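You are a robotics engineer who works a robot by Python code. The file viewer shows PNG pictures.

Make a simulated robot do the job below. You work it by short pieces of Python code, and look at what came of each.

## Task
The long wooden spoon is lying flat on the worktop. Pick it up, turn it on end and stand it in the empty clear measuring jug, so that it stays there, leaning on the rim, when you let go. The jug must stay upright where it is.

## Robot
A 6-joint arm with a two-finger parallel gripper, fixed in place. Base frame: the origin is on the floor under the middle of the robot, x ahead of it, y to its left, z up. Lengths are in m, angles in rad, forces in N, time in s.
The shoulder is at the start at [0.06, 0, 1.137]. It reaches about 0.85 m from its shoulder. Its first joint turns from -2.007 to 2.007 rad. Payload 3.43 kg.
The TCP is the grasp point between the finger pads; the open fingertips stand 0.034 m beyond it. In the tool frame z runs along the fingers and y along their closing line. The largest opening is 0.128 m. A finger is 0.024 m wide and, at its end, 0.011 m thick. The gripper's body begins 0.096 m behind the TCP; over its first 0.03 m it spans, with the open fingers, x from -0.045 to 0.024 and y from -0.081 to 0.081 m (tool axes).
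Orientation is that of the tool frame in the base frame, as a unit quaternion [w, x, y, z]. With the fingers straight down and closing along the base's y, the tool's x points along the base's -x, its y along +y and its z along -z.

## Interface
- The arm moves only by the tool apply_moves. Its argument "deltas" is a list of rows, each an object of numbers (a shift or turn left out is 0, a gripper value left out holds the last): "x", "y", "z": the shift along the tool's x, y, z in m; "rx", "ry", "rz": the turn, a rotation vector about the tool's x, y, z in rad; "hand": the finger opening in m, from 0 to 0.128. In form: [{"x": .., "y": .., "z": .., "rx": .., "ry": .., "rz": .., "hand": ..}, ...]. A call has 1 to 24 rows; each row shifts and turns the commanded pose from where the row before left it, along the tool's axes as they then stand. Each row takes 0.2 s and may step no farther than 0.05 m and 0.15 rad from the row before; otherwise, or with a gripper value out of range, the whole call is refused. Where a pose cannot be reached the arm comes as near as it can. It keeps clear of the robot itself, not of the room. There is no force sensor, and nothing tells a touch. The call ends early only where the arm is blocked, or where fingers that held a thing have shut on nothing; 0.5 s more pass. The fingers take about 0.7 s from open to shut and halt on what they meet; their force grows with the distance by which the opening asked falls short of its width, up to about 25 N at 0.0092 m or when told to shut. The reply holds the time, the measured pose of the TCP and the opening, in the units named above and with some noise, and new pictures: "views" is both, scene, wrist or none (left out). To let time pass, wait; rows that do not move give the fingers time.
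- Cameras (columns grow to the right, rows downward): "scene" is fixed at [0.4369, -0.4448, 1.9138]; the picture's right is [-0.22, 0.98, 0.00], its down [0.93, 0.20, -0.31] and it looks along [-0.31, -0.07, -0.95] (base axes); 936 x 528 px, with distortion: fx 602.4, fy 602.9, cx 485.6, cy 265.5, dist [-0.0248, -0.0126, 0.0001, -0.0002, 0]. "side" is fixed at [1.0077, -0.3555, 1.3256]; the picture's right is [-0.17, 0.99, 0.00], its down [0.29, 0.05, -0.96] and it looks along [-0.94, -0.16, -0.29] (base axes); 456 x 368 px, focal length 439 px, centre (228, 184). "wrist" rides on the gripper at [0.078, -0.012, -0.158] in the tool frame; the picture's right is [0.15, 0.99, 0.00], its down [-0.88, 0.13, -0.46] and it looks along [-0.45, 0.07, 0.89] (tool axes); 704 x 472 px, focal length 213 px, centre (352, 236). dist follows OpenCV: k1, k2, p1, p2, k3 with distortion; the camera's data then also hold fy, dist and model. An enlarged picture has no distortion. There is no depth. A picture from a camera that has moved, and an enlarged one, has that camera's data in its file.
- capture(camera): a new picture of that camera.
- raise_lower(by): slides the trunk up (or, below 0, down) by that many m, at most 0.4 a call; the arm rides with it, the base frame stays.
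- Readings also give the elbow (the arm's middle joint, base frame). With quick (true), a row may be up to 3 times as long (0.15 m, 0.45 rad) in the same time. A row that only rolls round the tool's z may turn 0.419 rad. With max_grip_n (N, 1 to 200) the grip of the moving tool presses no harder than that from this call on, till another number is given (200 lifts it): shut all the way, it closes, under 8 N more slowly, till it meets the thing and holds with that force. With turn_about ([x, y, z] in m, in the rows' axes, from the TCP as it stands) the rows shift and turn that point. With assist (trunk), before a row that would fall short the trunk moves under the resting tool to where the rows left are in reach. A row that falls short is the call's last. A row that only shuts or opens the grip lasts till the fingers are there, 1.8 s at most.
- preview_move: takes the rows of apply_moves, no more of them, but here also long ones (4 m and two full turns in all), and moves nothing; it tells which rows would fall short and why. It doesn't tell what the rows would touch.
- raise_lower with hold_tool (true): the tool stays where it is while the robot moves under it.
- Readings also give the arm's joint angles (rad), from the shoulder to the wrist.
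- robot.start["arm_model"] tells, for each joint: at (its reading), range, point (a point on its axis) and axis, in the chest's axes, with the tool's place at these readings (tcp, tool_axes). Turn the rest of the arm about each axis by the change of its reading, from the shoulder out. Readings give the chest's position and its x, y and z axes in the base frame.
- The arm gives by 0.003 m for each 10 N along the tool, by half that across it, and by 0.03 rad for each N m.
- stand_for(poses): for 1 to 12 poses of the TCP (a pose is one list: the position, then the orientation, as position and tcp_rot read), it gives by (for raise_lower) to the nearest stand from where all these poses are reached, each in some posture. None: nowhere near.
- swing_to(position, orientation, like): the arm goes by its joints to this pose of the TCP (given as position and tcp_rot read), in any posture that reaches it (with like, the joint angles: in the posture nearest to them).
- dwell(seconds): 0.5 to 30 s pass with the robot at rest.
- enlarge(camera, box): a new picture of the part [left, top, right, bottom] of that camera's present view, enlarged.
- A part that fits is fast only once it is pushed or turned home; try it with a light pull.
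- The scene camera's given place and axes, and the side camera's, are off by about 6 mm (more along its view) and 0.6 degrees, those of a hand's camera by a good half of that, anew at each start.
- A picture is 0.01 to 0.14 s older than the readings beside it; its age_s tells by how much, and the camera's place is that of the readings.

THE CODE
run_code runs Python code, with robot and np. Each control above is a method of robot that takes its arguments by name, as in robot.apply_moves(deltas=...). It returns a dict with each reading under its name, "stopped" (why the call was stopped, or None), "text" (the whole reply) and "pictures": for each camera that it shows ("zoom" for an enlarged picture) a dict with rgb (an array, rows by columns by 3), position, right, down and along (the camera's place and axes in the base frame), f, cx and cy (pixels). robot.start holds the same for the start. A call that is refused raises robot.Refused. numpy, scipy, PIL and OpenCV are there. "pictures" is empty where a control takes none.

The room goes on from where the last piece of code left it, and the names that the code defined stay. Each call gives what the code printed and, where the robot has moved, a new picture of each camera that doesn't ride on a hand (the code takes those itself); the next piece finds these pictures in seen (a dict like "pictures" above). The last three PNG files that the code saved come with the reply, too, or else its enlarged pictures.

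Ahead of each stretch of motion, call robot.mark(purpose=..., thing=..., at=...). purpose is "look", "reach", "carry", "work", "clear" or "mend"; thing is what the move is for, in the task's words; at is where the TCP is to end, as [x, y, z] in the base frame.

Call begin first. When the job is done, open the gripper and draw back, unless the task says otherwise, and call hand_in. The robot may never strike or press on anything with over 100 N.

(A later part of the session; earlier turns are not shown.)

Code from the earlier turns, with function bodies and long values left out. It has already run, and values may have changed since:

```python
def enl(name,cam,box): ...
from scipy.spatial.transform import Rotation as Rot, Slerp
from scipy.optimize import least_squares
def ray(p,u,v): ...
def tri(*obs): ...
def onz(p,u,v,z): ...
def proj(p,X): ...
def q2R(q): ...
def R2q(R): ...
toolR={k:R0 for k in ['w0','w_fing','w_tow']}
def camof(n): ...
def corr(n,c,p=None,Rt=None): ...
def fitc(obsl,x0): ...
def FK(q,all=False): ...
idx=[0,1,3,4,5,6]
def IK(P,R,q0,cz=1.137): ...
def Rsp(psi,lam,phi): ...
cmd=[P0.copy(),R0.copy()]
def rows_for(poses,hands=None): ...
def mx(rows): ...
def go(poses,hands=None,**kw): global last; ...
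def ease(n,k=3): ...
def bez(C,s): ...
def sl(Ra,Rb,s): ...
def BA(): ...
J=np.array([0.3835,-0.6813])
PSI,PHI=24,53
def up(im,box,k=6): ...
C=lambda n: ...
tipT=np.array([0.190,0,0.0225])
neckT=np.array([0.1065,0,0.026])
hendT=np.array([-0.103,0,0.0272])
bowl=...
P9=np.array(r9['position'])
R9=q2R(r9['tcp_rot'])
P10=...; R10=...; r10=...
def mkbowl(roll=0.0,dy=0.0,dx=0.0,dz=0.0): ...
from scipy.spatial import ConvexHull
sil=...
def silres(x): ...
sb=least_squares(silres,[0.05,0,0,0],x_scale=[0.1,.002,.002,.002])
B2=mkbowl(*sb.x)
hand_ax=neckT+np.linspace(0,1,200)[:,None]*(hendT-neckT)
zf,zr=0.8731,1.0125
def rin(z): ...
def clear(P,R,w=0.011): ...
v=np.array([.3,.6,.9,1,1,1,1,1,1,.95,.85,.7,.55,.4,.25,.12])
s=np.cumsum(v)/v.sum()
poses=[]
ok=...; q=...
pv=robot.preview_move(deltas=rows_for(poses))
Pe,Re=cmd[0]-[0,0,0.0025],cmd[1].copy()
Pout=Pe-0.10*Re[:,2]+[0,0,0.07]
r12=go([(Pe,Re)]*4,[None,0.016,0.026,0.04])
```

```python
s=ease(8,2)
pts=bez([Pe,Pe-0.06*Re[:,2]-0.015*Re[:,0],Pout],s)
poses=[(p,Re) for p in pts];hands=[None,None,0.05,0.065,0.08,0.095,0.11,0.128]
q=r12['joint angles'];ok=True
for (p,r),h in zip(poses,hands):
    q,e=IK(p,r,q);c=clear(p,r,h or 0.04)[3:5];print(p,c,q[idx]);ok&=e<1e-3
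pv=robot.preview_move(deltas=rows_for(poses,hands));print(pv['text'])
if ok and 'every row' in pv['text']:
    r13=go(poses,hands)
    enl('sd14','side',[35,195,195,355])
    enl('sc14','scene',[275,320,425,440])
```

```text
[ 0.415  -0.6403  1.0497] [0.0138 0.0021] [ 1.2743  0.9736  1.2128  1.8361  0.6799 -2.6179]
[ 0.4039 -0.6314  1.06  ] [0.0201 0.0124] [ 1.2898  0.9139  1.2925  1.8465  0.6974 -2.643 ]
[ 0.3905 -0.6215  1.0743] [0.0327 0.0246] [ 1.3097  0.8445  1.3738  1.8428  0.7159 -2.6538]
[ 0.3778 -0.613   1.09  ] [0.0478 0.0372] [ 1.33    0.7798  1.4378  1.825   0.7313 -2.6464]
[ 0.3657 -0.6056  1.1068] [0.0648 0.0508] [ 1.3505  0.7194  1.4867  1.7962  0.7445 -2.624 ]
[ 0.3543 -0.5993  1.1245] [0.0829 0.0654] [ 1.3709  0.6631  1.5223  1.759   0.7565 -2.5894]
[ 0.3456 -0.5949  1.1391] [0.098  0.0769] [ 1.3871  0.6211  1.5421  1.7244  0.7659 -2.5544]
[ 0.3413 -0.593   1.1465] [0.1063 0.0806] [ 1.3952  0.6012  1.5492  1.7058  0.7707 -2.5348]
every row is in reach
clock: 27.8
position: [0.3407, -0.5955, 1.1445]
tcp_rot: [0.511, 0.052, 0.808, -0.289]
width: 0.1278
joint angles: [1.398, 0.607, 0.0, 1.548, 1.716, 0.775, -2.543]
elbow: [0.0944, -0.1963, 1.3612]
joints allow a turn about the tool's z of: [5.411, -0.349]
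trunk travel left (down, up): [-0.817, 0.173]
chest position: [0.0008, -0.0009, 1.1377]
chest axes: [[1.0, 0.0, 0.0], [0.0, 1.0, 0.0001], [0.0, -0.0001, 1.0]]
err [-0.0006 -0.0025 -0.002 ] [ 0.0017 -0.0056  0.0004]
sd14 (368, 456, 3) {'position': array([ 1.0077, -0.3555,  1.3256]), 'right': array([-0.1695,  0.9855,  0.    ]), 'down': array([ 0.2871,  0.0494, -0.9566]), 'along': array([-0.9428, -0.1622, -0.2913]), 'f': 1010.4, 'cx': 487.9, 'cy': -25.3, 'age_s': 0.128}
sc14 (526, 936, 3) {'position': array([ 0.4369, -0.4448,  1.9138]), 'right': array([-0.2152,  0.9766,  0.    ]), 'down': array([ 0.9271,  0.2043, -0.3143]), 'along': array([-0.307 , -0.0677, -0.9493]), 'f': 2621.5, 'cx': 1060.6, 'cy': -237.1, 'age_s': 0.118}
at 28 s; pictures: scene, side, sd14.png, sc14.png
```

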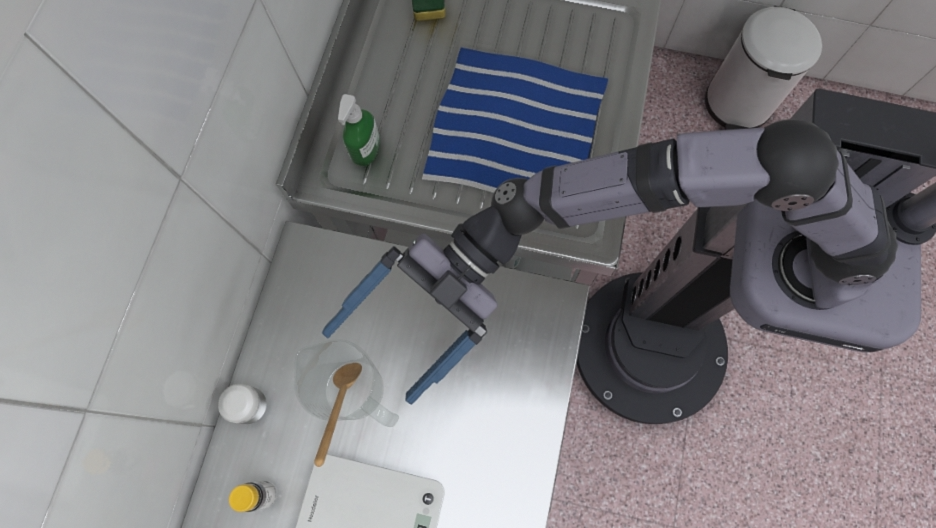

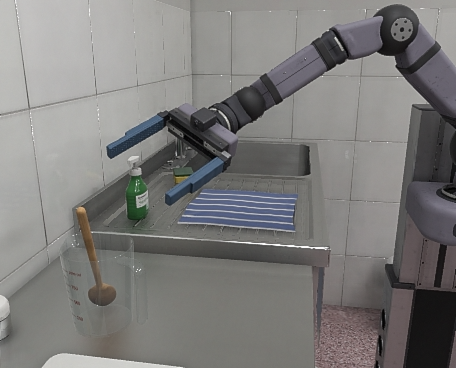

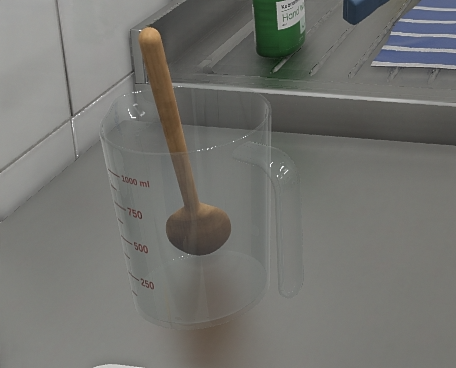

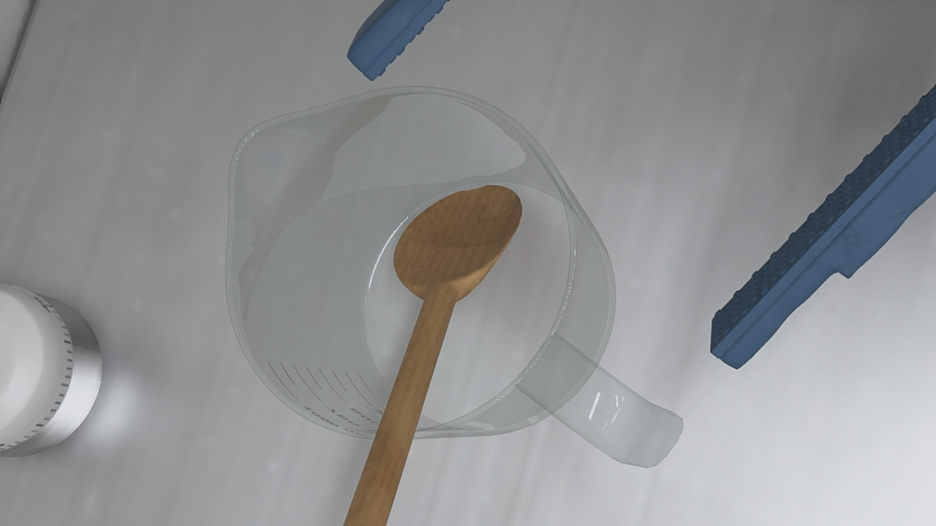

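Request:
hand_in()

```text
Handed in.
```

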